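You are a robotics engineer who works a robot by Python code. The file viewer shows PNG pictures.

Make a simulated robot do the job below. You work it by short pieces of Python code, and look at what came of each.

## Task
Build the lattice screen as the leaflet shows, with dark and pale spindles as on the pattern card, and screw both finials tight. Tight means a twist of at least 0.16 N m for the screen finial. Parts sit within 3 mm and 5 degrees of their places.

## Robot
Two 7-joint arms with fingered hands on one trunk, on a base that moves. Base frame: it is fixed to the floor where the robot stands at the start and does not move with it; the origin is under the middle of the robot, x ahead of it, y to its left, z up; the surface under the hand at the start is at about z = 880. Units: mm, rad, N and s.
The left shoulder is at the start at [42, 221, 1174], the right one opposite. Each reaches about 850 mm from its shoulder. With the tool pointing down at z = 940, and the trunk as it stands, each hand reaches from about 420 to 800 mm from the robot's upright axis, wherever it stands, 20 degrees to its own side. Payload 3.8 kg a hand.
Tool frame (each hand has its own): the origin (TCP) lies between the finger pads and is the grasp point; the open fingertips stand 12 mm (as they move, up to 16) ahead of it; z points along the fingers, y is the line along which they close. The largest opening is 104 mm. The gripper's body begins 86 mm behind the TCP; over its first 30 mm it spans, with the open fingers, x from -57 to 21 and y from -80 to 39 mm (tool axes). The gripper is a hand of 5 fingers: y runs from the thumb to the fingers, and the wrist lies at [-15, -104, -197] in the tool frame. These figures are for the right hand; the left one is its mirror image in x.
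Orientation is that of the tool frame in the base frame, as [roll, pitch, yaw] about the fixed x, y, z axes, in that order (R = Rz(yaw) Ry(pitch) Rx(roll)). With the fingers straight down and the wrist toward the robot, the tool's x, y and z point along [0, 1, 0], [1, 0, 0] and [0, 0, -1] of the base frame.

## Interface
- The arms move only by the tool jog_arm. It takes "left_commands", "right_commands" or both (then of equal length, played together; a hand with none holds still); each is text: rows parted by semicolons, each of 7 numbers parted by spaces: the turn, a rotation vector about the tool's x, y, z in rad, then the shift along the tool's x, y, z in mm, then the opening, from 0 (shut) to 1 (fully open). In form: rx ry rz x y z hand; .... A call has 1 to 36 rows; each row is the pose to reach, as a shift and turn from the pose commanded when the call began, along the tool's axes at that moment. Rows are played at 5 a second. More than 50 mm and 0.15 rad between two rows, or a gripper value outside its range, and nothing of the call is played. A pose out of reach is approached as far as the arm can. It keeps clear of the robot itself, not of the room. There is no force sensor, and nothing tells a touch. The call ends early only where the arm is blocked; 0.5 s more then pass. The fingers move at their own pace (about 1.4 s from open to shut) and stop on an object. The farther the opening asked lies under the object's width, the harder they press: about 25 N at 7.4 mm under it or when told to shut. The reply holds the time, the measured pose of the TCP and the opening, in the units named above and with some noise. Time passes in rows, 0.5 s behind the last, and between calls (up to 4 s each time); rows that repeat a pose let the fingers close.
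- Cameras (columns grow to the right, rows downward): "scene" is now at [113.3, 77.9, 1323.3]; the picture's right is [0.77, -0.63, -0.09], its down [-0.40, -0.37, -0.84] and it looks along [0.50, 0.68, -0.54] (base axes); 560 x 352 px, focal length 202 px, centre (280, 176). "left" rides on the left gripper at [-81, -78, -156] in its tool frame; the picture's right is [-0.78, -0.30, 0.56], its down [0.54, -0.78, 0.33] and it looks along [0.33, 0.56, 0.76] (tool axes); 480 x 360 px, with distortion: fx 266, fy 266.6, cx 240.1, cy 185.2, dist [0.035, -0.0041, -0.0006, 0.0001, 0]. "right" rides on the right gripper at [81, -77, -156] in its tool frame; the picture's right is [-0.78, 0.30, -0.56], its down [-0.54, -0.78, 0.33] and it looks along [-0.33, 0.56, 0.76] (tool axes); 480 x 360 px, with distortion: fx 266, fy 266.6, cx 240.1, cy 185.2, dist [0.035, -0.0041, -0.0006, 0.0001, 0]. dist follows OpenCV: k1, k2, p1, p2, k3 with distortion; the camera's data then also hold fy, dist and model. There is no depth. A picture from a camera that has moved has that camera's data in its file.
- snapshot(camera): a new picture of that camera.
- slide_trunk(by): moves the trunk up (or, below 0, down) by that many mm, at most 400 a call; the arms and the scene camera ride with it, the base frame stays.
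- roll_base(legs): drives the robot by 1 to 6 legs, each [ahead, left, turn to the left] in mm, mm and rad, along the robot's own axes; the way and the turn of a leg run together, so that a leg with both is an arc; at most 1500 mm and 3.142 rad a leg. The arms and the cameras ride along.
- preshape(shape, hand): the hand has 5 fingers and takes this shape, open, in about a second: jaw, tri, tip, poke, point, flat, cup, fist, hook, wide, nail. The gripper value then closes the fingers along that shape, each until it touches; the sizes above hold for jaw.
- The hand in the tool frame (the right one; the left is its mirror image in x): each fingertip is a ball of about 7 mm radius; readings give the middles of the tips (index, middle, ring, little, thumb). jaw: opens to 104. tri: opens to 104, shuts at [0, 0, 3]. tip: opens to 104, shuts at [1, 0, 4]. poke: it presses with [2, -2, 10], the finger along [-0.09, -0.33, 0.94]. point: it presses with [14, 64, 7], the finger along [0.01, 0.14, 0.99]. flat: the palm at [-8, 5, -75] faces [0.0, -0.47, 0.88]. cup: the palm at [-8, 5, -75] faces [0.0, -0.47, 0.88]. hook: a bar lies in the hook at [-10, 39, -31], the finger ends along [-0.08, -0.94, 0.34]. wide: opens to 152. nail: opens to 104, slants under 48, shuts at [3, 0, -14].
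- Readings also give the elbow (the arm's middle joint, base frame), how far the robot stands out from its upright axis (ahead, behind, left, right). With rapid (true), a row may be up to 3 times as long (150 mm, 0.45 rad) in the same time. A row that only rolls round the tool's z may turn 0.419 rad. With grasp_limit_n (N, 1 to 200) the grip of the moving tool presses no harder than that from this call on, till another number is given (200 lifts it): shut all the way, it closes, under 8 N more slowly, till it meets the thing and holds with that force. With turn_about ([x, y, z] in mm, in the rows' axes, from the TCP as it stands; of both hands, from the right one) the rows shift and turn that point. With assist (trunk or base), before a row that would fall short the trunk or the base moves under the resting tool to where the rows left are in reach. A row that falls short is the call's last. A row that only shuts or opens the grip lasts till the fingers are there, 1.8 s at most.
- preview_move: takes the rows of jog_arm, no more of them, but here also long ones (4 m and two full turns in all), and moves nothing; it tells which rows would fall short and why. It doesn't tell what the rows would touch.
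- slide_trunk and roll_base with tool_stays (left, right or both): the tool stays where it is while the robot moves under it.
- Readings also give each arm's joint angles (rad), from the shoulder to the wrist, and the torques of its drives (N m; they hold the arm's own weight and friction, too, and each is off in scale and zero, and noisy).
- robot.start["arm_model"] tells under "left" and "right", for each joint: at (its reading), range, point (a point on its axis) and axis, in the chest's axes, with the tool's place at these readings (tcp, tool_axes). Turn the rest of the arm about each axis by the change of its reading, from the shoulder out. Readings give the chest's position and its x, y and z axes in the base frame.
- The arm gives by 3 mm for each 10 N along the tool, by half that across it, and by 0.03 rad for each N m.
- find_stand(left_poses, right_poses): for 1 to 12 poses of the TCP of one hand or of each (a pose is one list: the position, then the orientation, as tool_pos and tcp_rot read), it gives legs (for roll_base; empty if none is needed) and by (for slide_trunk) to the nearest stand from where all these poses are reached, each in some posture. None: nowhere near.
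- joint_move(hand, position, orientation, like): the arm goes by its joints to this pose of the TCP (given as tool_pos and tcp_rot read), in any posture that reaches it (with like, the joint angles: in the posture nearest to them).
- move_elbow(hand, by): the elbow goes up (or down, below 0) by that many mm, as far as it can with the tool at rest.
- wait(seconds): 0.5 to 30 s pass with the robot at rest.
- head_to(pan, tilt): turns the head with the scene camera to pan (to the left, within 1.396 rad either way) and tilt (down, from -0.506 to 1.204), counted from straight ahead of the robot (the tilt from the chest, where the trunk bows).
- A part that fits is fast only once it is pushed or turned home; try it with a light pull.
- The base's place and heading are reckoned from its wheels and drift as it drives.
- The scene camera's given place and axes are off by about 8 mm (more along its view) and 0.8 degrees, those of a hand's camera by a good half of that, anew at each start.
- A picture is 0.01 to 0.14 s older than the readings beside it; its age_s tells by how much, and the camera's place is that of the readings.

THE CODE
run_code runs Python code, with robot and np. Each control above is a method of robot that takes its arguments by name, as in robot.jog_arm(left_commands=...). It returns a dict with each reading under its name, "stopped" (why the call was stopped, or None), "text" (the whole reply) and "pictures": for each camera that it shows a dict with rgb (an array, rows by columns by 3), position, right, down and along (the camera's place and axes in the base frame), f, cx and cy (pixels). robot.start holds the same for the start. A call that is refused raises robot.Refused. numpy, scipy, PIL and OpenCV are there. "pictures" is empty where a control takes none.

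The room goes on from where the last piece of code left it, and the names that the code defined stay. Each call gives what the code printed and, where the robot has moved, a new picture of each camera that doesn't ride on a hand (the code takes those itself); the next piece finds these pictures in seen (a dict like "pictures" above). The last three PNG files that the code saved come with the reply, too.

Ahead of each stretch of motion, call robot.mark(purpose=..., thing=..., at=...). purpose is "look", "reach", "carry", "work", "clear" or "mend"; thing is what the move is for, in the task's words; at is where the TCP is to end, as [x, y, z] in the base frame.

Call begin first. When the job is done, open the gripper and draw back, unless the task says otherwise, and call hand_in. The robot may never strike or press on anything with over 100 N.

Request:
begin()

```text
The code runs in /workdir/runs/start0.
clock: 0.0
left_tool_pos: [401.2, 440.9, 1216.2]
left_tcp_rot: [-3.141, 0.001, 1.57]
left_grip_width: 103.6
left_shape: jaw
left_fingertips: [[-6.0, 58.3, 3.5], [11.4, 58.5, 3.7], [27.6, 60.9, 0.2], [42.8, 56.9, -19.2], [0.2, -58.6, 2.3]]
left_joint angles: [0.546, 1.527, 0.351, 1.85, 1.569, -1.716, 0.267]
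left_joint torques: [5.46, 8.58, 7.14, -0.8, -0.17, 0.56, 0.01]
left_elbow: [69.1, 511.7, 1183.2]
right_tool_pos: [425.3, 75.9, 1171.6]
right_tcp_rot: [3.141, 0.0, 1.572]
right_grip_width: 103.7
right_shape: jaw
right_fingertips: [[5.7, 58.8, 3.2], [-11.2, 58.9, 3.8], [-29.0, 59.1, 0.7], [-42.9, 57.2, -18.5], [-0.1, -58.9, 1.9]]
right_joint angles: [1.969, 0.202, -1.26, 1.766, -1.885, 1.857, -1.681]
right_joint torques: [12.8, 2.25, 7.29, -1.34, -0.75, -0.04, -0.14]
right_elbow: [320.7, -250.6, 1262.9]
trunk travel left (down, up): [-250.0, 206.0]
robot x, y, heading: [1.7, -0.7, 0.001]
stands out: [500.0, 316.0, 573.0, 311.0]
chest position: [2.5, 0.1, 1177.6]
chest axes: [[0.9936, 0.0, -0.113], [0.0, 1.0, -0.0001], [0.113, 0.0001, 0.9936]]
head pan, tilt: [0.888, 0.499]
at 0 s; pictures: scene
```

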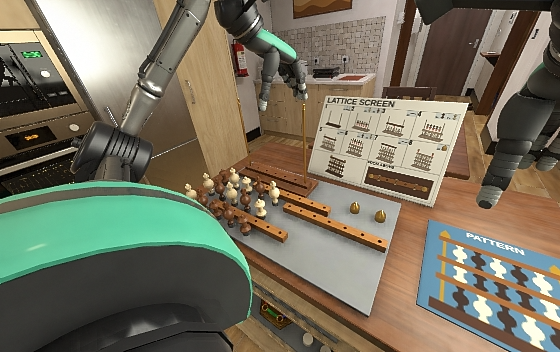

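```python
import numpy as np, cv2, os, json
from PIL import Image
print(os.getcwd())
print(robot.start.keys())
print(robot.start['arm_model'])
def save(p,name,s=3,crop=None):
    im=p['rgb'] if isinstance(p,dict) else p
    if crop is not None:
        x0,y0,x1,y1=crop; im=im[y0:y1,x0:x1]
    Image.fromarray(im).resize((int(im.shape[1]*s),int(im.shape[0]*s)),Image.LANCZOS).save(name)
PICS={}
for c in ['scene','left','right']:
    r=robot.snapshot(camera=c)
    p=r['pictures'][c]; PICS['s0_'+c]=p
    print(c,{k:v for k,v in p.items() if k!='rgb'})
    save(p,c+'0.png',3)
print(r['text'])
```

```text
/workdir/runs/start0
dict_keys(['stopped', 'text', 'clock', 'left_tool_pos', 'left_tcp_rot', 'left_grip_width', 'left_shape', 'left_fingertips', 'left_joint angles', 'left_joint torques', 'left_elbow', 'right_tool_pos', 'right_tcp_rot', 'right_grip_width', 'right_shape', 'right_fingertips', 'right_joint angles', 'right_joint torques', 'right_elbow', 'trunk travel left (down, up)', 'robot x, y, heading', 'stands out', 'chest position', 'chest axes', 'head pan, tilt', 'pictures', 'arm_model'])
{'left': {'at': [0.54646, 1.52769, 0.35151, 1.84987, 1.56905, -1.71601, 0.26669], 'range': [[-1.15192, 2.96706], [-0.40143, 2.56563], [-2.56563, 2.56563], [0.03491, 2.51327], [-2.86234, 2.86234], [-2.00713, 2.00713], [-3.00197, 3.00197]], 'point': [[39.7, 151.9, 0.3], [39.7, 220.9, 0.3], [41.7, 308.5, -2.9], [64.7, 513.1, 12.7], [132.6, 514.3, 98.0], [264.8, 456.1, 267.9], [302.7, 456.0, 228.0]], 'axis': [[0.0, -1.0, -0.0001], [0.8542, -0.0001, 0.5199], [-0.0224, -0.9991, 0.0367], [0.7818, -0.0403, -0.6222], [-0.5928, 0.261, -0.7619], [-0.1917, -0.9646, -0.1812], [-0.6882, 0.0005, 0.7255]], 'slides': [False, False, False, False, False, False, False], 'tcp': [390.9, 441.0, 83.7], 'tool_axes':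 [[0.0006, 1.0, -0.0001], [0.9936, -0.0006, 0.113], [0.113, -0.0002, -0.9936]]}, 'right': {'at': [1.96873, 0.20316, -1.2596, 1.76575, -1.88496, 1.85616, -1.6804], 'range': [[-1.15192, 2.96706], [-0.40143, 2.56563], [-2.56563, 2.56563], [0.03491, 2.51327], [-2.86234, 2.86234], [-2.00713, 2.00713], [-3.00197, 3.00197]], 'point': [[39.7, -152.2, 0.2], [39.7, -221.3, 0.2], [118.8, -238.9, 33.5], [305.1, -252.6, 121.6], [319.3, -153.0, 163.7], [293.0, 59.7, 225.4], [330.8, 59.7, 185.5]], 'axis': [[0.0, -1.0, -0.0001], [0.3877, 0.0001, -0.9218], [0.9029, -0.2017, 0.3797], [-0.426, -0.3001, 0.8535], [-0.1178, 0.9538, 0.2765], [-0.7215, 0.1091, -0.6837], [0.6878, 0.0002, -0.7259]], 'slides': [False, False, False, False, False, False, False], 'tcp': [419.0, 74.8, 41.1], 'tool_axes': [[-0.0003, 1.0, 0.0], [0.9937, 0.0003, 0.1125], [0.1125, 0.0001, -0.9937]]}}
scene {'position': array([ 113.3,   77.9, 1323.3]), 'right': array([ 0.7708, -0.631 , -0.0875]), 'down': array([-0.3992, -0.3713, -0.8383]), 'along': array([ 0.4965,  0.6811, -0.5381]), 'f': 201.6, 'cx': 280.0, 'cy': 176.0, 'age_s': 0.029}
left {'position': array([ 323.7,  359.8, 1372.1]), 'right': array([-0.2963, -0.7763, -0.5565]), 'down': array([-0.7769,  0.5348, -0.3324]), 'along': array([ 0.5556,  0.3337, -0.7615]), 'f': 266.0, 'cx': 240.1, 'cy': 185.2, 'fy': 266.6, 'dist': array([ 0.035 , -0.0041, -0.0006,  0.0001,  0.    ]), 'model': 'radial', 'age_s': 0.045}
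right {'position': array([ 346.5,  157. , 1326. ]), 'right': array([ 0.2976, -0.7748,  0.5577]), 'down': array([-0.7761, -0.5366, -0.3313]), 'along': array([ 0.5561, -0.3343, -0.7609]), 'f': 266.0, 'cx': 240.1, 'cy': 185.2, 'fy': 266.6, 'dist': array([ 0.035 , -0.0041, -0.0006,  0.0001,  0.    ]), 'model': 'radial', 'age_s': 0.044}
taken
at 0 s; pictures: scene0.png, left0.png, right0.png
```

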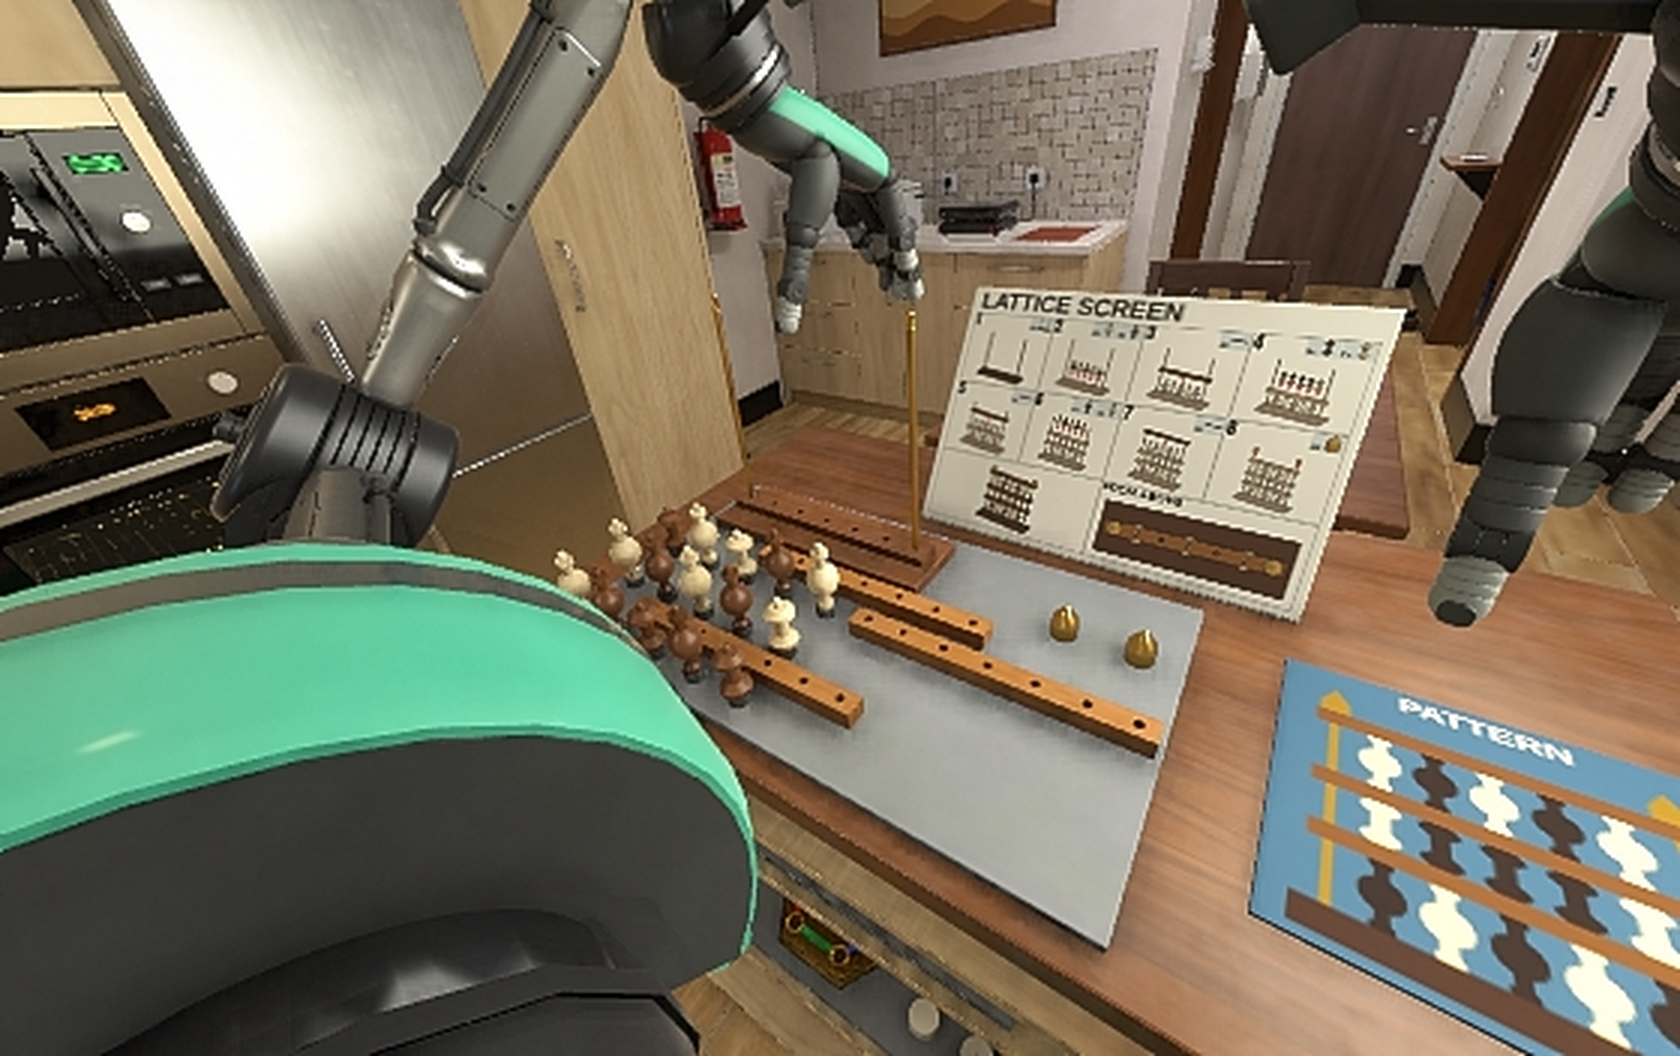

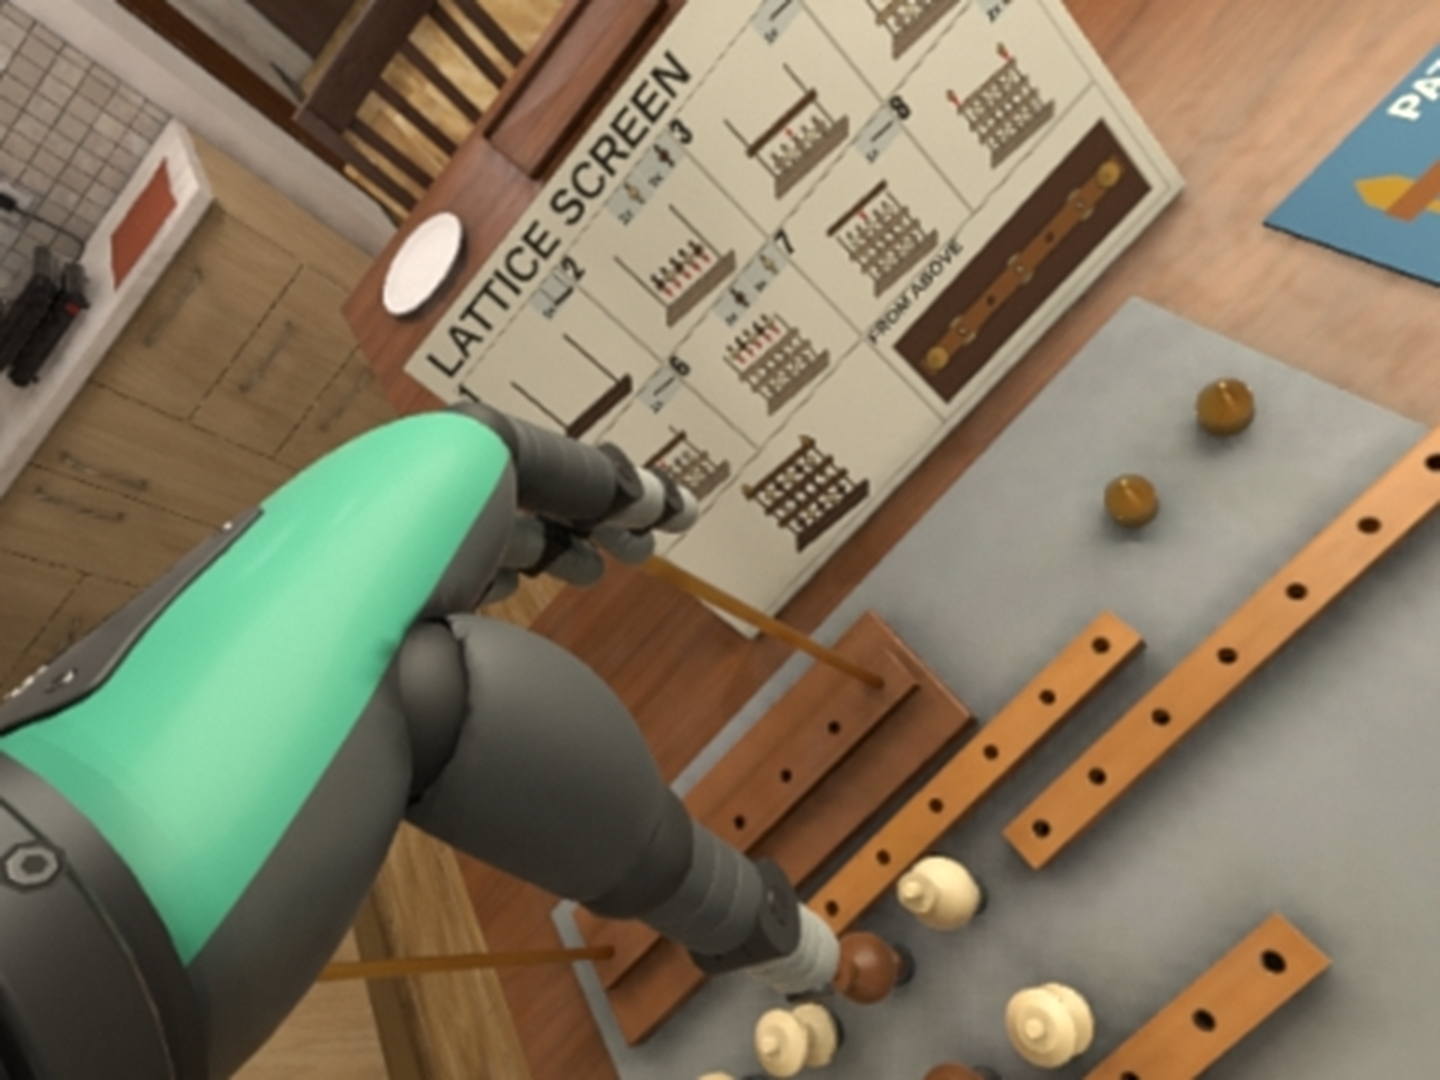

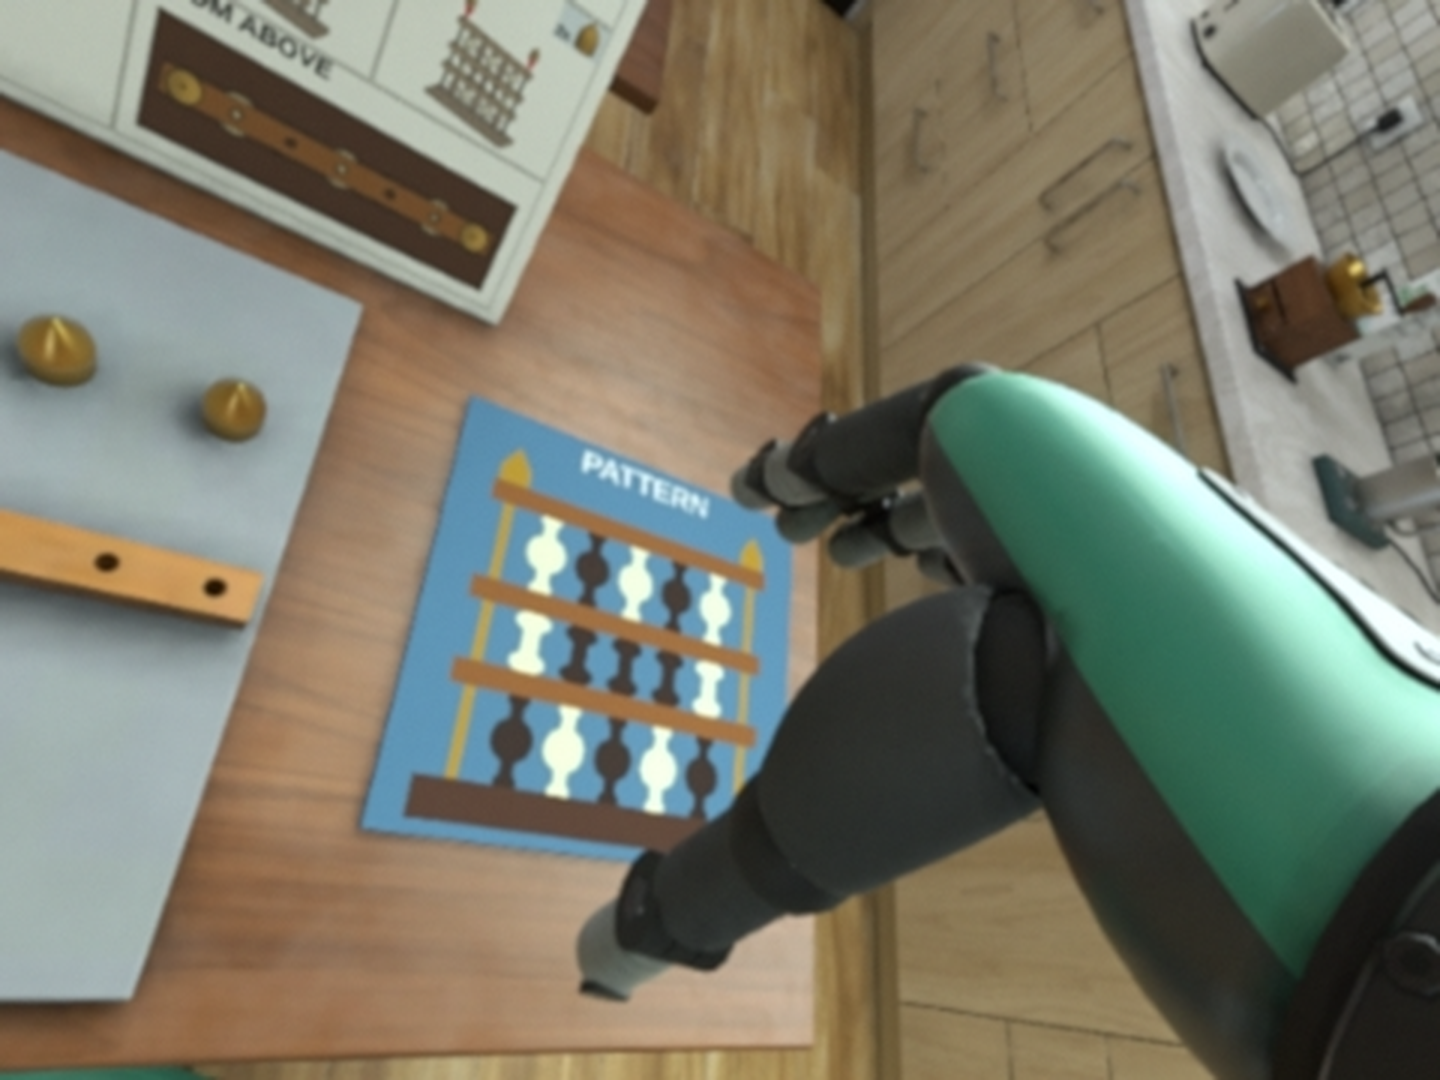

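```python
def multi(c,n=6):
    ps=[robot.snapshot(camera=c)['pictures'][c] for i in range(n)]
    p=dict(ps[0]); p['rgb']=np.mean([q['rgb'].astype(float) for q in ps],0).round().astype(np.uint8)
    for k in ['position','right','down','along']: p[k]=np.mean([q[k] for q in ps],0)
    return p
for c in ['scene','left','right']: PICS['s0_'+c]=multi(c)
save(PICS['s0_scene'],'a.png',8,(300,90,480,215))
save(PICS['s0_left'],'b.png',5,(130,0,400,220))
save(PICS['s0_scene'],'c.png',8,(175,150,345,250))
print(robot.snapshot(camera='scene')['text'])
```

```text
taken
at 0 s; pictures: a.png, b.png, c.png
```

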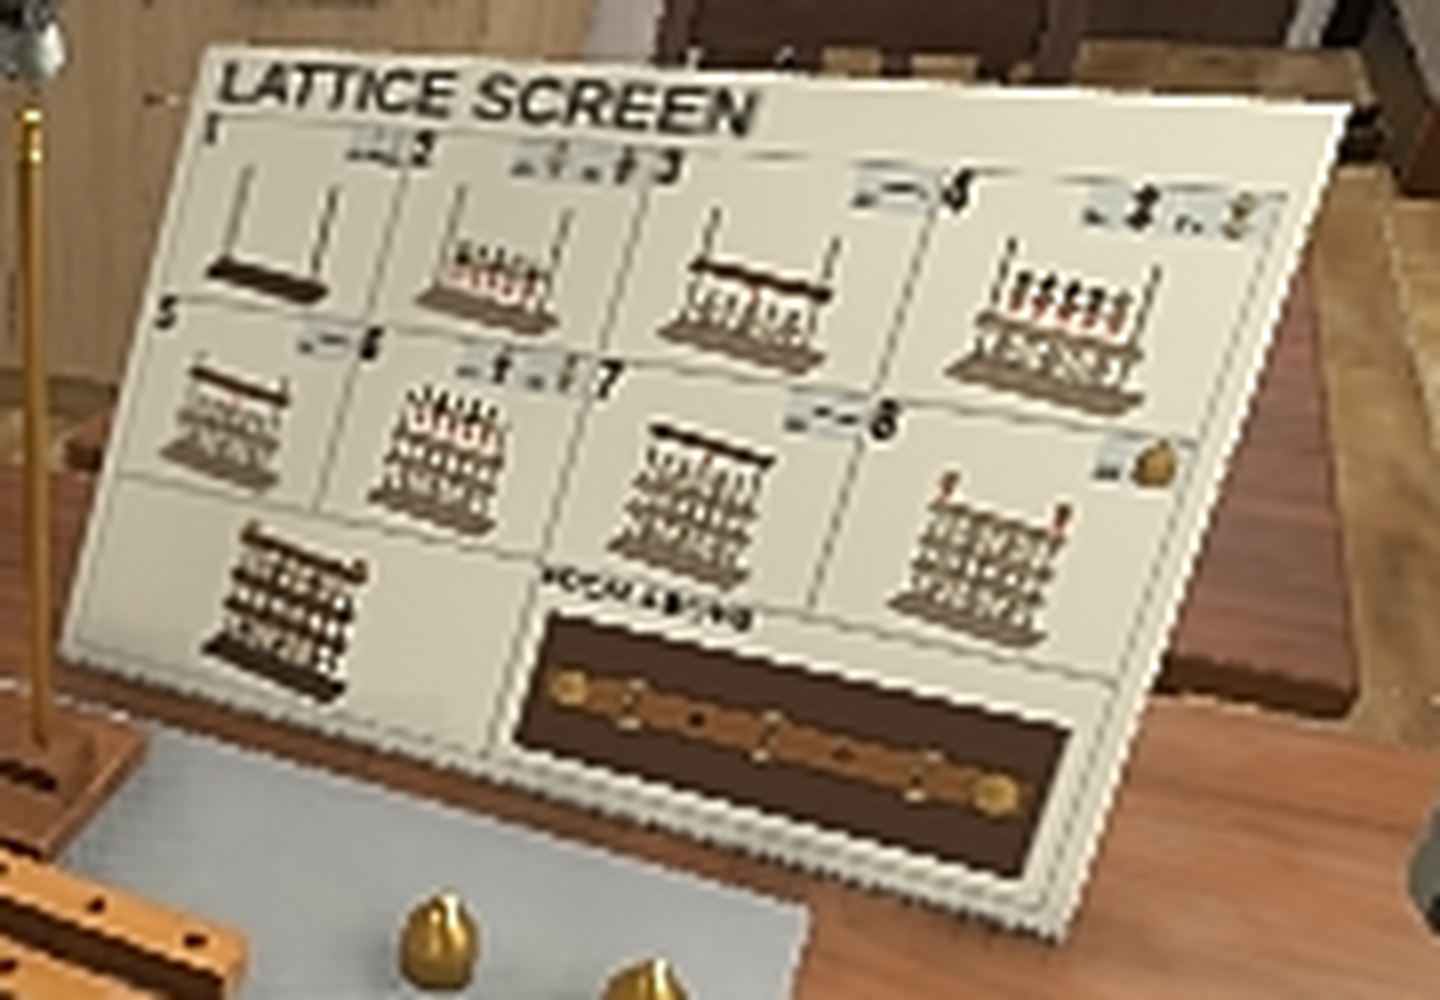

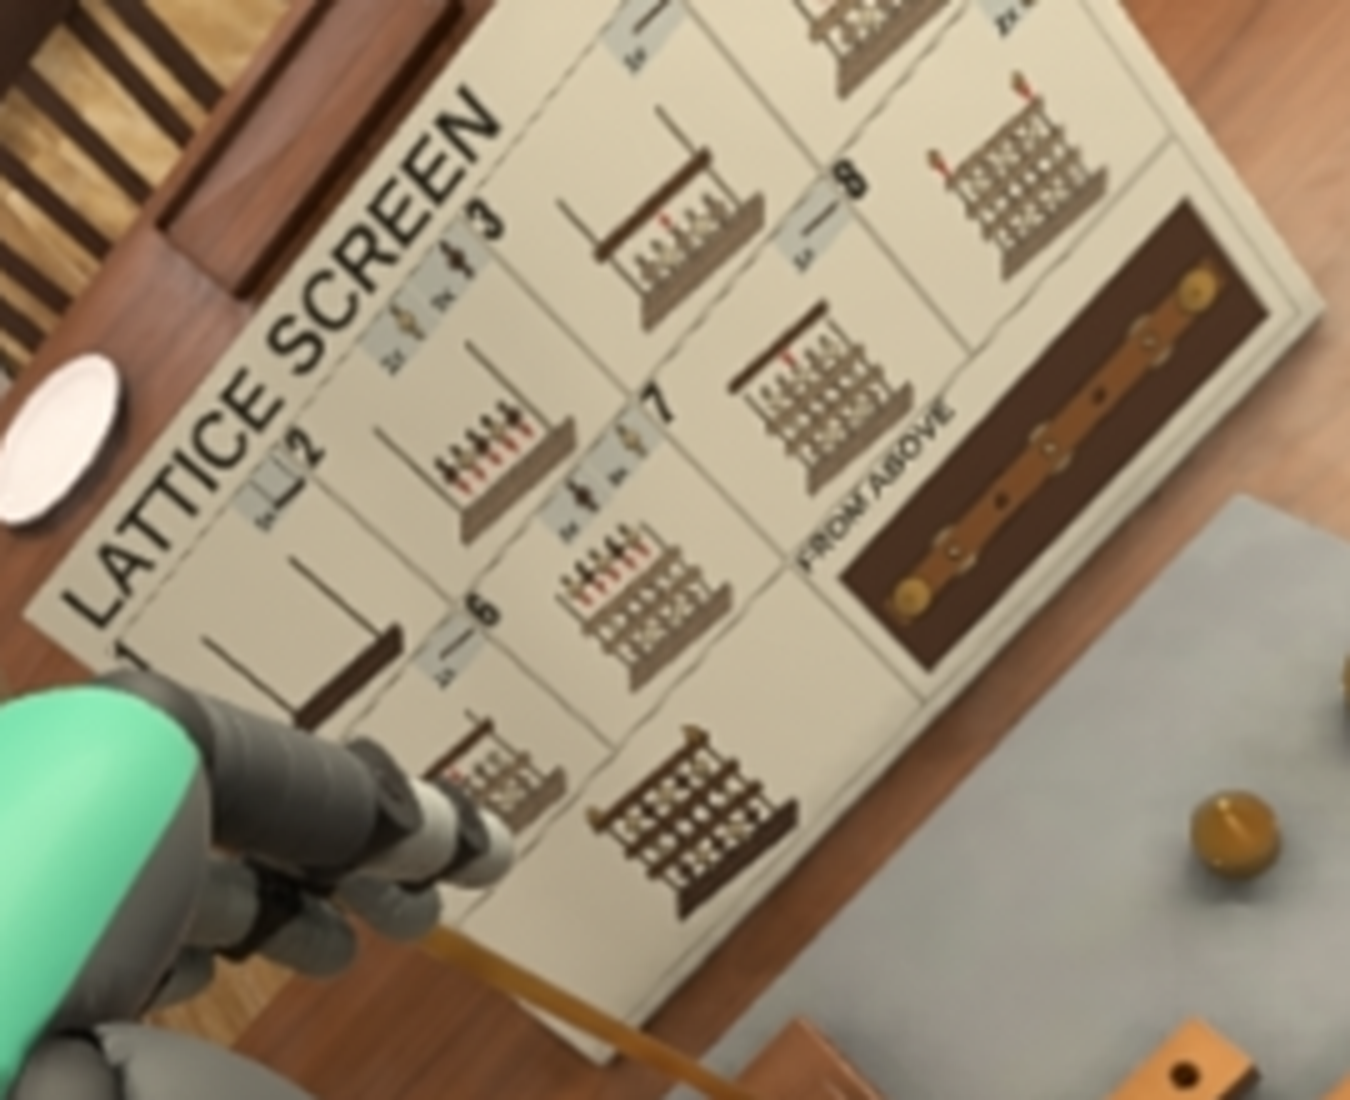

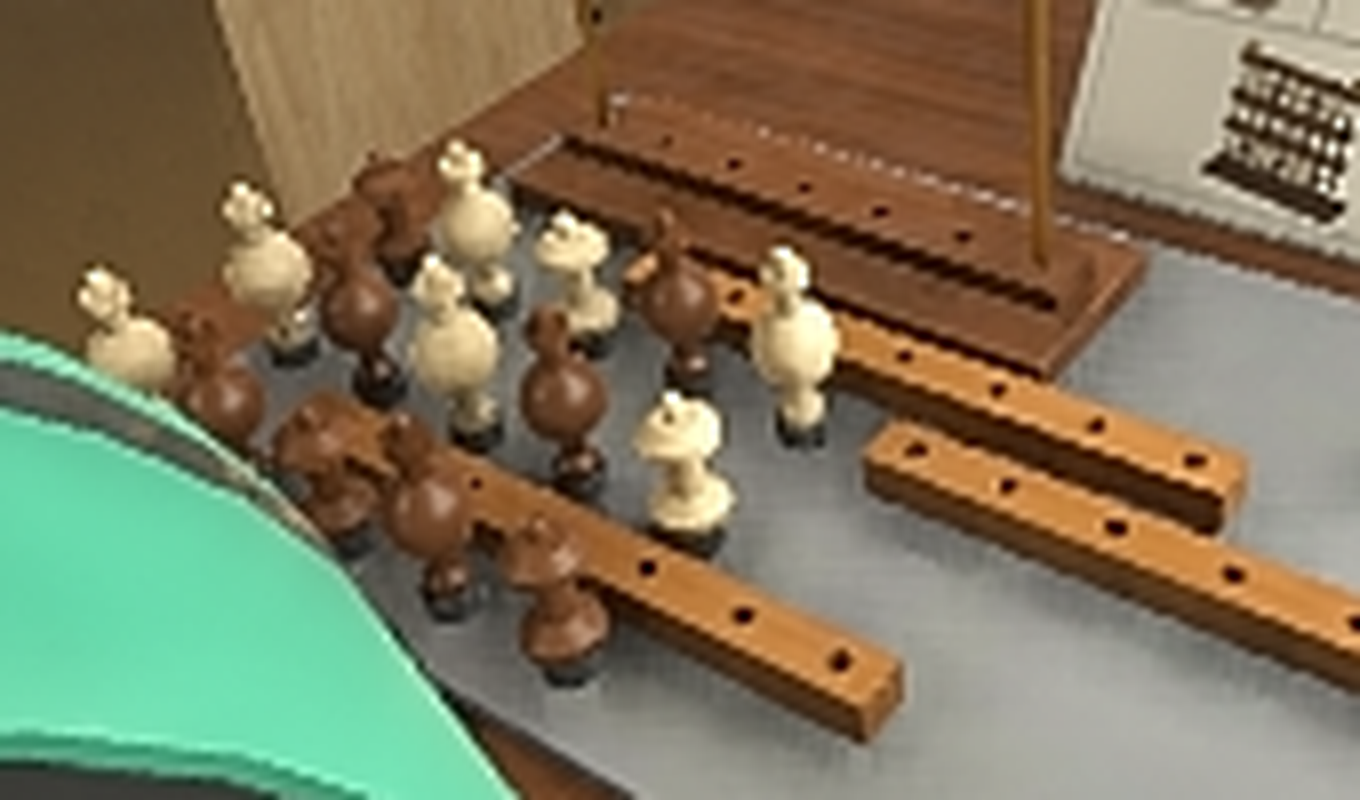

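```python
from scipy.spatial.transform import Rotation as Rot
from scipy.optimize import least_squares
np.set_printoptions(precision=2,suppress=True,linewidth=160)
def camR(p):
    M=np.stack([p['right'],p['down'],p['along']],1)
    U,S,Vt=np.linalg.svd(M); return U@Vt
def proj(p,X):
    X=np.asarray(X,float); c=(X-p['position'])@camR(p)
    x=c[...,0]/c[...,2]; y=c[...,1]/c[...,2]
    if 'dist' in p:
        k1,k2,p1,p2,k3=p['dist']; r2=x*x+y*y; f=1+k1*r2+k2*r2**2+k3*r2**3
        x,y=x*f+2*p1*x*y+p2*(r2+2*x*x), y*f+p1*(r2+2*y*y)+2*p2*x*y
    return np.stack([p['f']*x+p['cx'],p.get('fy',p['f'])*y+p['cy']],-1)
def ray(p,uv):
    uv=np.asarray(uv,float); x0=(uv[...,0]-p['cx'])/p['f']; y0=(uv[...,1]-p['cy'])/p.get('fy',p['f'])
    x,y=x0,y0
    if 'dist' in p:
        k1,k2,p1,p2,k3=p['dist']
        for i in range(12):
            r2=x*x+y*y; f=1+k1*r2+k2*r2**2+k3*r2**3
            x,y=(x0-2*p1*x*y-p2*(r2+2*x*x))/f,(y0-p1*(r2+2*y*y)-2*p2*x*y)/f
    d=np.stack([x,y,np.ones_like(x)],-1)@camR(p).T
    return d/np.linalg.norm(d,axis=-1,keepdims=True)
def onz(p,uv,z):
    d=ray(p,uv); t=(z-p['position'][2])/d[...,2]; return p['position']+d*t[...,None]
def tri(obs):
    A=np.zeros((3,3));b=np.zeros(3)
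    for p,uv in obs:
        d=ray(p,uv);M=np.eye(3)-np.outer(d,d);A+=M;b+=M@p['position']
    X=np.linalg.solve(A,b)
    return X,[proj(p,X)-np.array(uv) for p,uv in obs]
def topview(p,z,xr,yr,s=2,name=None,grid=50):
    xs=np.arange(xr[1],xr[0],-1/s); ys=np.arange(yr[1],yr[0],-1/s)
    X,Y=np.meshgrid(xs,ys,indexing='ij'); P=np.stack([X,Y,np.full_like(X,z)],-1)
    uv=proj(p,P).astype(np.float32)
    im=cv2.remap(p['rgb'],uv[...,0],uv[...,1],cv2.INTER_CUBIC)
    im[((P-p['position'])@p['along'])<=0]=0
    if grid:
        for x in range(int(np.ceil(xr[0]/grid))*grid,int(xr[1])+1,grid):
            r=int((xr[1]-x)*s); cv2.line(im,(0,r),(12,r),(255,255,0),1); cv2.putText(im,str(x),(14,r+4),0,0.45,(255,255,0),1)
            for y in range(int(np.ceil(yr[0]/grid))*grid,int(yr[1])+1,grid):
                c=int((yr[1]-y)*s); cv2.drawMarker(im,(c,r),(0,255,255),0,7,1)
        for y in range(int(np.ceil(yr[0]/grid))*grid,int(yr[1])+1,grid):
            c=int((yr[1]-y)*s); cv2.putText(im,str(y),(c-12,14),0,0.45,(255,255,0),1)
    if name: Image.fromarray(im).save(name)
    return im
topview(PICS['s0_scene'],885,(150,750),(-150,850),1.5,'a.png')
topview(PICS['s0_left'],885,(150,750),(-150,850),1.5,'b.png')
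topview(PICS['s0_right'],885,(150,750),(-150,850),1.5,'c.png')
```

```text
at 0 s; pictures: a.png, b.png, c.png
```

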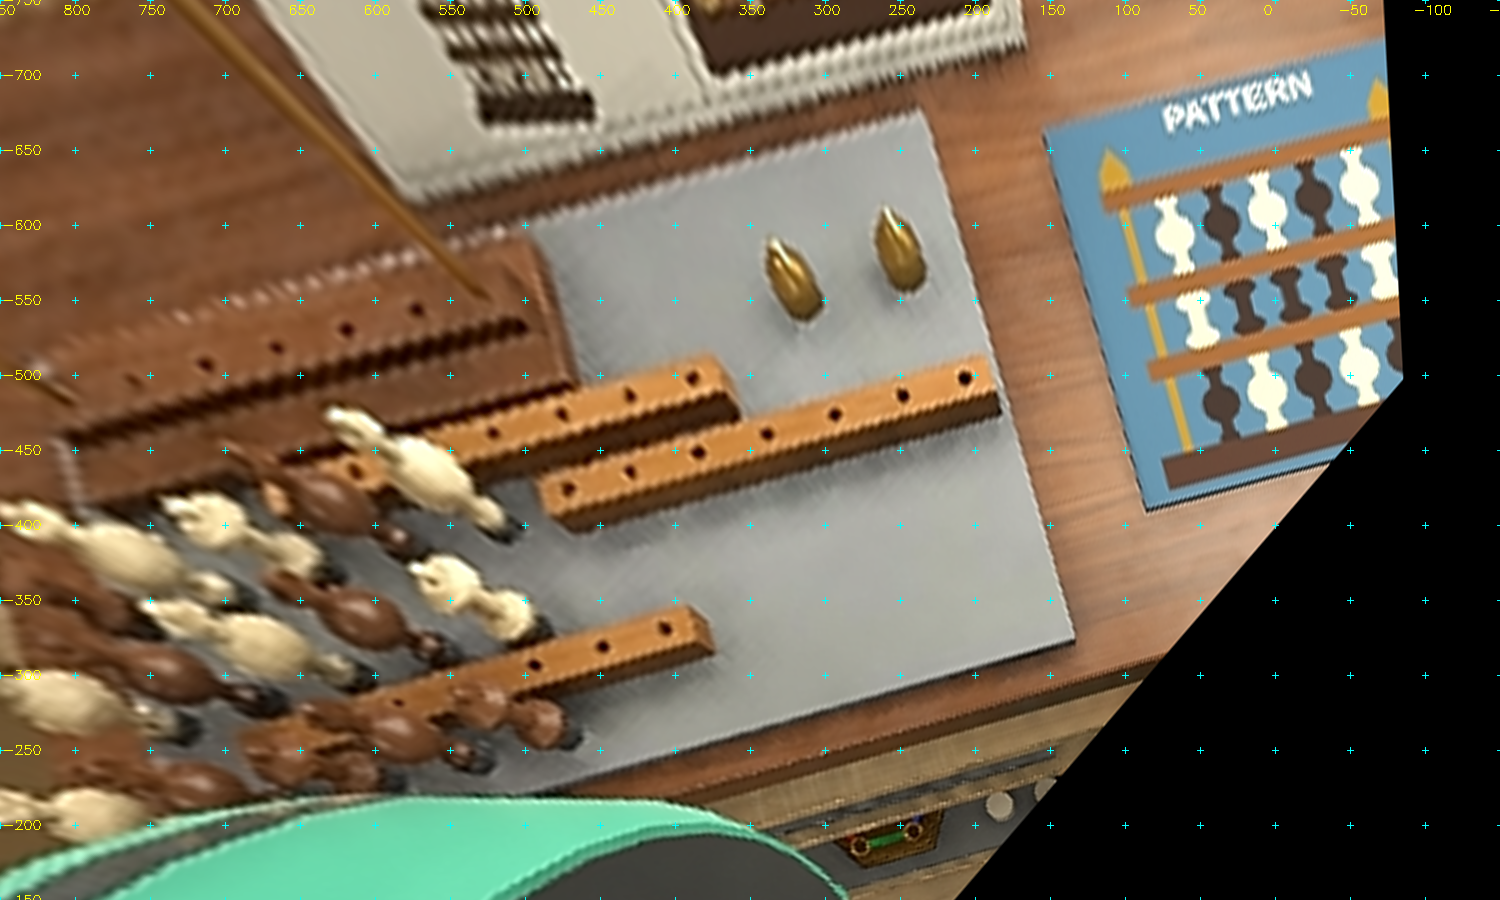

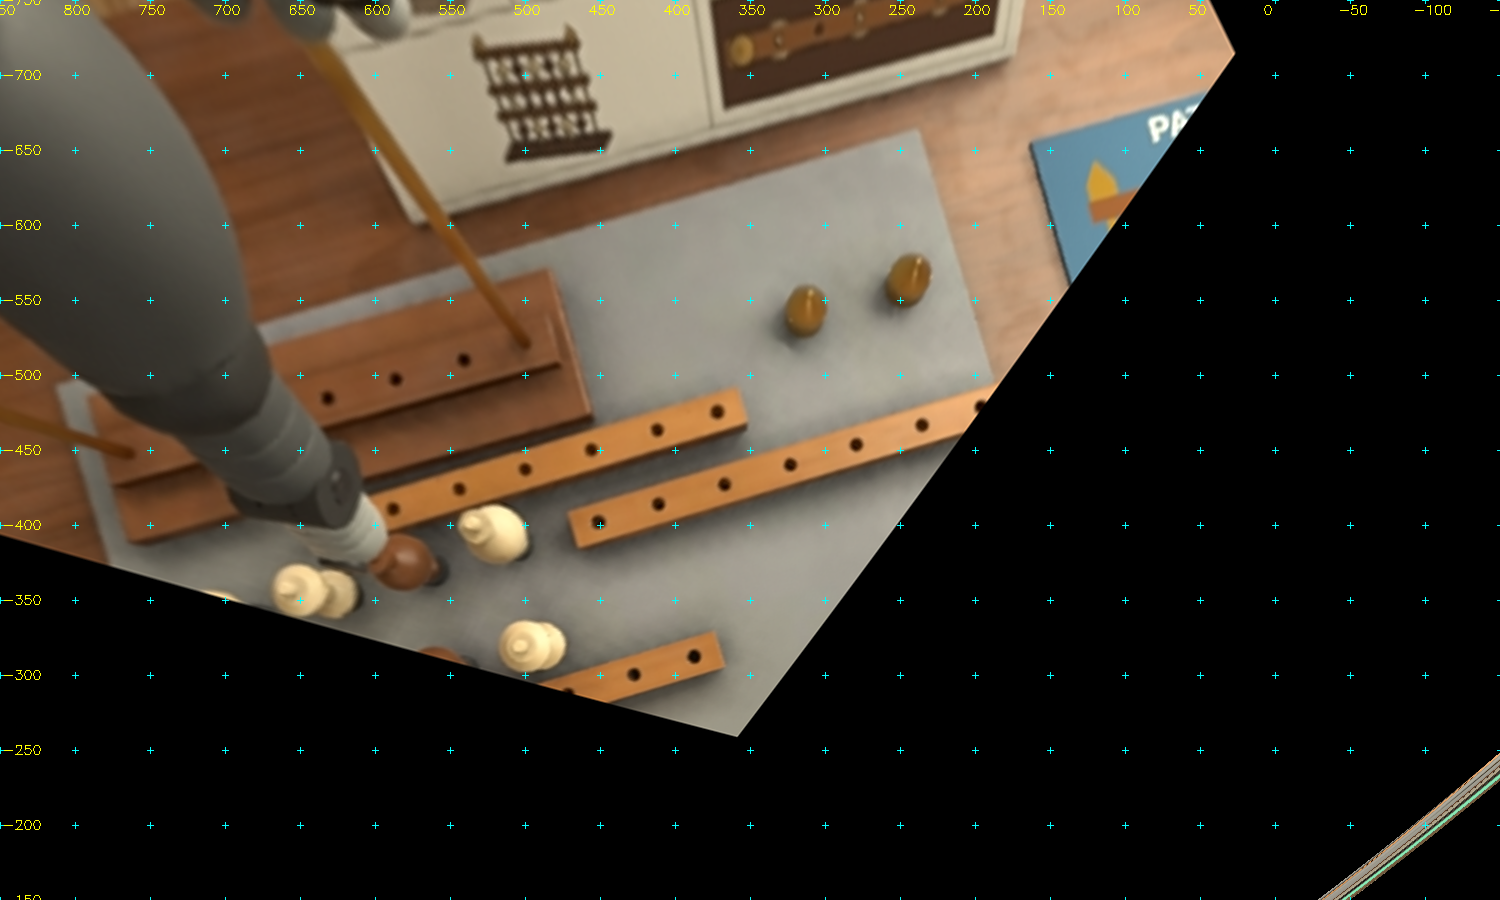

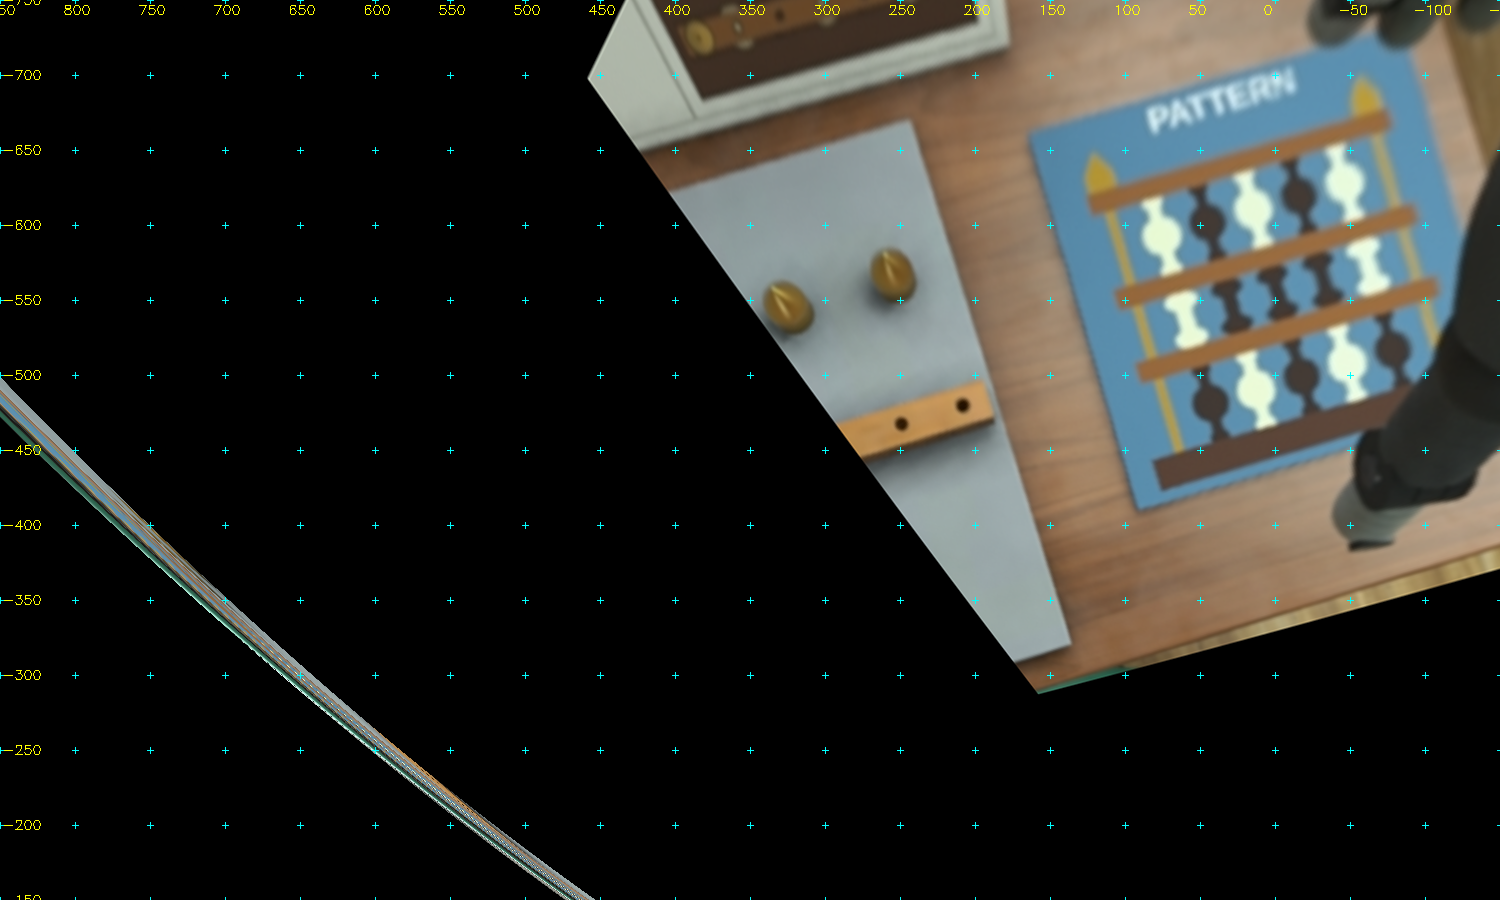

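```python
def gridsave(p,name,s,crop,step=10,pts=None):
    x0,y0,x1,y1=crop
    im=p['rgb'] if isinstance(p,dict) else p
    M=np.array([[s,0,(-x0+0.5)*s-0.5],[0,s,(-y0+0.5)*s-0.5]],float)
    o=cv2.warpAffine(im,M,(int((x1-x0)*s),int((y1-y0)*s)),flags=cv2.INTER_CUBIC)
    for x in range((x0//step+1)*step,x1,step):
        c=int((x-x0+0.5)*s); cv2.line(o,(c,0),(c,8),(255,255,0),1); cv2.putText(o,str(x),(c-12,20),0,0.4,(255,255,0),1)
    for y in range((y0//step+1)*step,y1,step):
        r=int((y-y0+0.5)*s); cv2.line(o,(0,r),(8,r),(255,255,0),1); cv2.putText(o,str(y),(10,r+4),0,0.4,(255,255,0),1)
    if pts is not None:
        for q in np.reshape(pts,(-1,2)):
            if np.all(np.abs(q)<1e4): cv2.circle(o,(int((q[0]-x0+0.5)*s),int((q[1]-y0+0.5)*s)),1,(0,255,255),-1)
    if name: Image.fromarray(o).save(name)
    return o
def blob(p,uv,r=4,dark=True):
    im=p['rgb'].astype(float).sum(2); u,v=uv
    for it in range(3):
        x0,y0=int(round(u)),int(round(v)); w=im[y0-r:y0+r+1,x0-r:x0+r+1]
        yy,xx=np.mgrid[y0-r:y0+r+1,x0-r:x0+r+1]
        m=(xx-u)**2+(yy-v)**2<=r*r
        bg=np.percentile(w[m],70); lo=w[m].min(); t=np.clip(((bg-w)/(bg-lo+1e-6)-0.3),0,None)*m
        u,v=(t*xx).sum()/t.sum(),(t*yy).sum()/t.sum()
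    return np.array([u,v])
S,L,Rr=PICS['s0_scene'],PICS['s0_left'],PICS['s0_right']
pairs={'baseH5':((295.5,179.5),(277.7,242.3)),'baseH4':((285,176.4),(262,258.3)),'baseH3':((275.5,173.3),(246.3,273.7)),
'r1e':((324.4,207.5),(367,215)),'r1h5':((312,203),(349,232)),'r1h4':((299.6,198.6),(330,250.5)),
'r2a':((289.5,206.3),(347,276)),'r2h1':((301,210.7),(365.6,258.6)),'r2h2':((314.4,215.8),(387,238.8)),'r2h3':((329.2,221.7),(409,218.5)),'r2h4':((345,228),(432,197)),'r2h5':((362.3,234.5),(456,175)),
'r3e':((280,232.7),(424.5,320.3)),'r3h5':((267.8,226.8),(401.5,340))}
for k,(a,b) in pairs.items():
    a=blob(S,np.array(a)-.4,3);b=blob(L,np.array(b)-.4,5)
    X,e=tri([(S,a),(L,b)]); print(k,X,e)
print(tri([(S,(303.5,103.5)),(L,(214,187))]))
print('matcorner',tri([(S,(400.6,203.5)),(L,(378,99)),(Rr,(120.3,101.3))]))
print('matcorner',tri([(L,(378,99)),(Rr,(120.3,101.3))]))
print('card',tri([(S,(428.3,219)),(L,(421.3,74)),(Rr,(157.3,132))]))
# floor things
for uv in [(152,157),(196,138),(215,172),(250,143),(60,195),(0,200)]: print(uv,onz(S,uv,0))
# rod top: where the ray passes the rod
for nm,top,bot in [('right',(303.5,103.5),(305,183)),('left',(238,97),(250.5,165))]:
    B=onz(S,bot,910); d=ray(S,top); t=np.dot(B[:2]-S['position'][:2],d[:2])/np.dot(d[:2],d[:2]); print(nm,B,S['position']+t*d)
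```

```text
baseH5 [495.05 521.49 931.78] [array([-0.96,  0.13]), array([ 0.34, -1.86])]
baseH4 [482.75 562.37 932.48] [array([-0.83,  0.07]), array([ 0.36, -1.65])]
baseH3 [471.17 602.52 933.62] [array([-0.86,  0.03]), array([ 0.46, -1.75])]
r1e [469.44 369.53 912.42] [array([-1.01,  0.23]), array([ 0.22, -1.86])]
r1h5 [457.08 406.72 916.32] [array([-1.03,  0.2 ]), array([ 0.24, -1.94])]
r1h4 [442.57 443.93 930.51] [array([-1.6 ,  0.22]), array([ 0.48, -3.13])]
r2a [398.81 443.28 918.47] [array([-0.88,  0.08]), array([ 0.24, -1.78])]
r2h1 [410.38 406.36 915.96] [array([-0.88,  0.12]), array([ 0.2 , -1.71])]
r2h2 [423.02 365.07 915.05] [array([-1.  ,  0.18]), array([ 0.21, -1.91])]
r2h3 [436.17 323.5  912.39] [array([-1.07,  0.24]), array([ 0.22, -1.98])]
r2h4 [449.   281.8  911.56] [array([-1.13,  0.29]), array([ 0.24, -2.03])]
r2h5 [461.86 239.86 910.19] [array([-1.23,  0.35]), array([ 0.3 , -2.14])]
r3e [314.59 384.61 915.81] [array([-0.65,  0.04]), array([ 0.06, -1.42])]
r3h5 [303.13 422.09 916.96] [array([-0.45,  0.01]), array([ 0.06, -1.04])]
(array([ 474.95,  457.39, 1196.86]), [array([-3.44,  1.08]), array([ 1.55, -9.32])])
matcorner (array([662.69, 237.96, 891.45]), [array([-2.35, -0.16]), array([-0.71, -2.55]), array([1.56, 2.51])])
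matcorner (array([656.31, 240.99, 898.08]), [array([-0.88, -1.53]), array([-1.21,  1.46])])
card (array([660.05, 159.85, 883.03]), [array([-2.42,  0.02]), array([-0.57, -2.5 ]), array([1.14, 1.72])])
(152, 157) [ 259.97 3740.1     0.  ]
(196, 138) [1078.27 3982.93    0.  ]
(215, 172) [ 799.82 2470.77    0.  ]
(250, 143) [1638.85 2929.46    0.  ]
(60, 195) [-856.51 3464.11    0.  ]
(0, 200) [-1479.68  3956.29     0.  ]
right [526.71 499.7  910.  ] [ 527.74  498.69 1183.15]
left [462.76 761.94 910.  ] [ 464.39  761.11 1186.83]
at 0 s; pictures: none, as the robot has not moved
```

```python
AM=robot.start['arm_model']
def rv(v): return Rot.from_rotvec(v).as_matrix()
def fk(hand,q,full=False):
    m=AM[hand]; R=np.eye(3); t=np.zeros(3); pts=[];axs=[]
    for i in range(7):
        a=np.array(m['axis'][i]);a=a/np.linalg.norm(a); p=np.array(m['point'][i])
        pts.append(R@p+t); axs.append(R@a)
        Ri=rv(a*(q[i]-m['at'][i])); t=t+R@(p-Ri@p); R=R@Ri
    P=R@np.array(m['tcp'])+t; T=R@np.array(m['tool_axes']).T
    return (P,T,np.array(pts),np.array(axs)) if full else (P,T)
def ik(hand,P,T,q0,margin=0.05,iters=80):
    rg=np.array(AM[hand]['range']); q=np.array(q0,float); mid=rg.mean(1); half=(rg[:,1]-rg[:,0])/2
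    for it in range(iters):
        p,t,pts,axs=fk(hand,q,True)
        e=np.r_[(P-p)/300,Rot.from_matrix(T@t.T).as_rotvec()]
        J=np.vstack([np.cross(axs,p-pts).T/300,axs.T])
        Ji=J.T@np.linalg.inv(J@J.T+1e-3*np.eye(6))
        g=-((q-mid)/half)**5/half*0.15*(it<iters-15)
        dq=Ji@e+(np.eye(7)-Ji@J)@g
        dq*=min(1,0.3/max(1e-9,np.abs(dq).max()))
        q=np.clip(q+dq,rg[:,0]+margin,rg[:,1]-margin)
    p,t=fk(hand,q)
    return q,np.linalg.norm(P-p),np.linalg.norm(Rot.from_matrix(T@t.T).as_rotvec()),np.min(np.minimum(q-rg[:,0],rg[:,1]-q))
RD=np.array([[0,1,0],[1,0,0],[0,0,-1.]]).T
def Rz(a): return rv([0,0,a])
st=robot.start
C0=np.array(st['chest axes']).T; c0=np.array(st['chest position'])
print(C0@fk('left',st['left_joint angles'])[0]+c0, st['left_tool_pos'])
for dz in [0,100]:
  for hand,ys in [('left',[-250,-130,0,130,250]),('right',[-350,-250,-130,0,130])]:
    print(hand,'trunk',dz)
    for z in [905,950,1080,1220]:
        row=[]
        for x in [430,520,620,700,760]:
            s=''
            for y in ys:
                q,ep,er,mg=ik(hand,C0.T@(np.array([x,y,z-dz])-c0),C0.T@RD,st[hand+'_joint angles'],iters=50)
                s+=(' %.2f'%mg if ep<2 and er<0.02 else '  -- ')
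            row.append('%d:'%x+s)
        print(z,' | '.join(row))
```

```text
[ 400.47  440.99 1216.07] [401.2, 440.9, 1216.2]
left trunk 0
905 430:  --   --  0.28 0.19 0.16 | 520:  --   --   --  0.52 0.50 | 620:  --   --   --   --  0.74 | 700:  --   --   --   --   --  | 760:  --   --   --   --   -- 
950 430:  --   --  0.24 0.16 0.14 | 520:  --   --   --  0.46 0.48 | 620:  --   --   --   --  0.18 | 700:  --   --   --   --   --  | 760:  --   --   --   --   -- 
1080 430:  --   --   --  0.22 0.20 | 520:  --   --   --  0.16 0.39 | 620:  --   --   --   --  0.20 | 700:  --   --   --   --   --  | 760:  --   --   --   --   -- 
1220 430:  --   --   --  0.21 0.45 | 520:  --   --   --  0.10 0.31 | 620:  --   --   --   --  0.11 | 700:  --   --   --   --   --  | 760:  --   --   --   --   -- 
right trunk 0
905 430: 0.28 0.16 0.19 0.40 0.44 | 520: 0.56 0.50 0.52 0.57 0.42 | 620: 0.39 0.68 0.65 0.66 0.26 | 700: 0.14 0.44 0.68 0.47  --  | 760:  --   --  0.20  --   -- 
950 430: 0.25 0.14 0.16 0.38 0.45 | 520: 0.51 0.48 0.50 0.66 0.43 | 620: 0.36 0.63 0.72 0.72 0.27 | 700: 0.13 0.42 0.65 0.48  --  | 760:  --  0.06 0.26  --   -- 
1080 430: 0.31 0.20 0.22 0.43 0.47 | 520: 0.40 0.53 0.55 0.53 0.43 | 620: 0.26 0.52 0.67 0.65 0.24 | 700: 0.06 0.31 0.52 0.44  --  | 760:  --   --   --   --   -- 
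1220 430: 0.30 0.28 0.29 0.33 0.36 | 520: 0.30 0.38 0.39 0.40 0.34 | 620: 0.13 0.37 0.50 0.50  --  | 700:  --  0.09 0.27  --   --  | 760:  --   --   --   --   -- 
left trunk 100
905 430:  --  0.41 0.44 0.33 0.31 | 520:  --  0.38 0.60 0.65 0.63 | 620:  --   --  0.58 0.85 0.93 | 700:  --   --   --   --  0.83 | 760:  --   --   --   --   -- 
950 430:  --  0.34 0.35 0.25 0.23 | 520:  --   --  0.52 0.58 0.56 | 620:  --   --   --  0.75 0.85 | 700:  --   --   --   --   --  | 760:  --   --   --   --   -- 
1080 430:  --   --   --  0.16 0.13 | 520:  --   --   --  0.15 0.47 | 620:  --   --   --   --  0.19 | 700:  --   --   --   --   --  | 760:  --   --   --   --   -- 
1220 430:  --   --   --  0.26 0.26 | 520:  --   --   --  0.16 0.38 | 620:  --   --   --   --  0.18 | 700:  --   --   --   --   --  | 760:  --   --   --   --   -- 
right trunk 100
905 430: 0.37 0.20 0.16 0.30 0.40 | 520: 0.57 0.39 0.32 0.38 0.37 | 620: 0.46 0.61 0.51 0.53 0.16 | 700: 0.06 0.45 0.71 0.33  --  | 760:  --   --   --   --   -- 
950 430: 0.34 0.23 0.25 0.40 0.42 | 520: 0.64 0.49 0.41 0.47 0.39 | 620: 0.43 0.67 0.57 0.59 0.22 | 700: 0.12 0.46 0.71 0.41  --  | 760:  --   --   --   --   -- 
1080 430: 0.25 0.13 0.16 0.37 0.46 | 520: 0.48 0.47 0.49 0.63 0.44 | 620: 0.33 0.60 0.77 0.72 0.28 | 700: 0.12 0.40 0.63 0.49  --  | 760:  --  0.06 0.26  --   -- 
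1220 430: 0.37 0.26 0.28 0.42 0.44 | 520: 0.37 0.55 0.50 0.49 0.42 | 620: 0.23 0.48 0.62 0.61 0.20 | 700:  --  0.27 0.47 0.39  --  | 760:  --   --   --   --   --
at 0 s; pictures: none, as the robot has not moved
```

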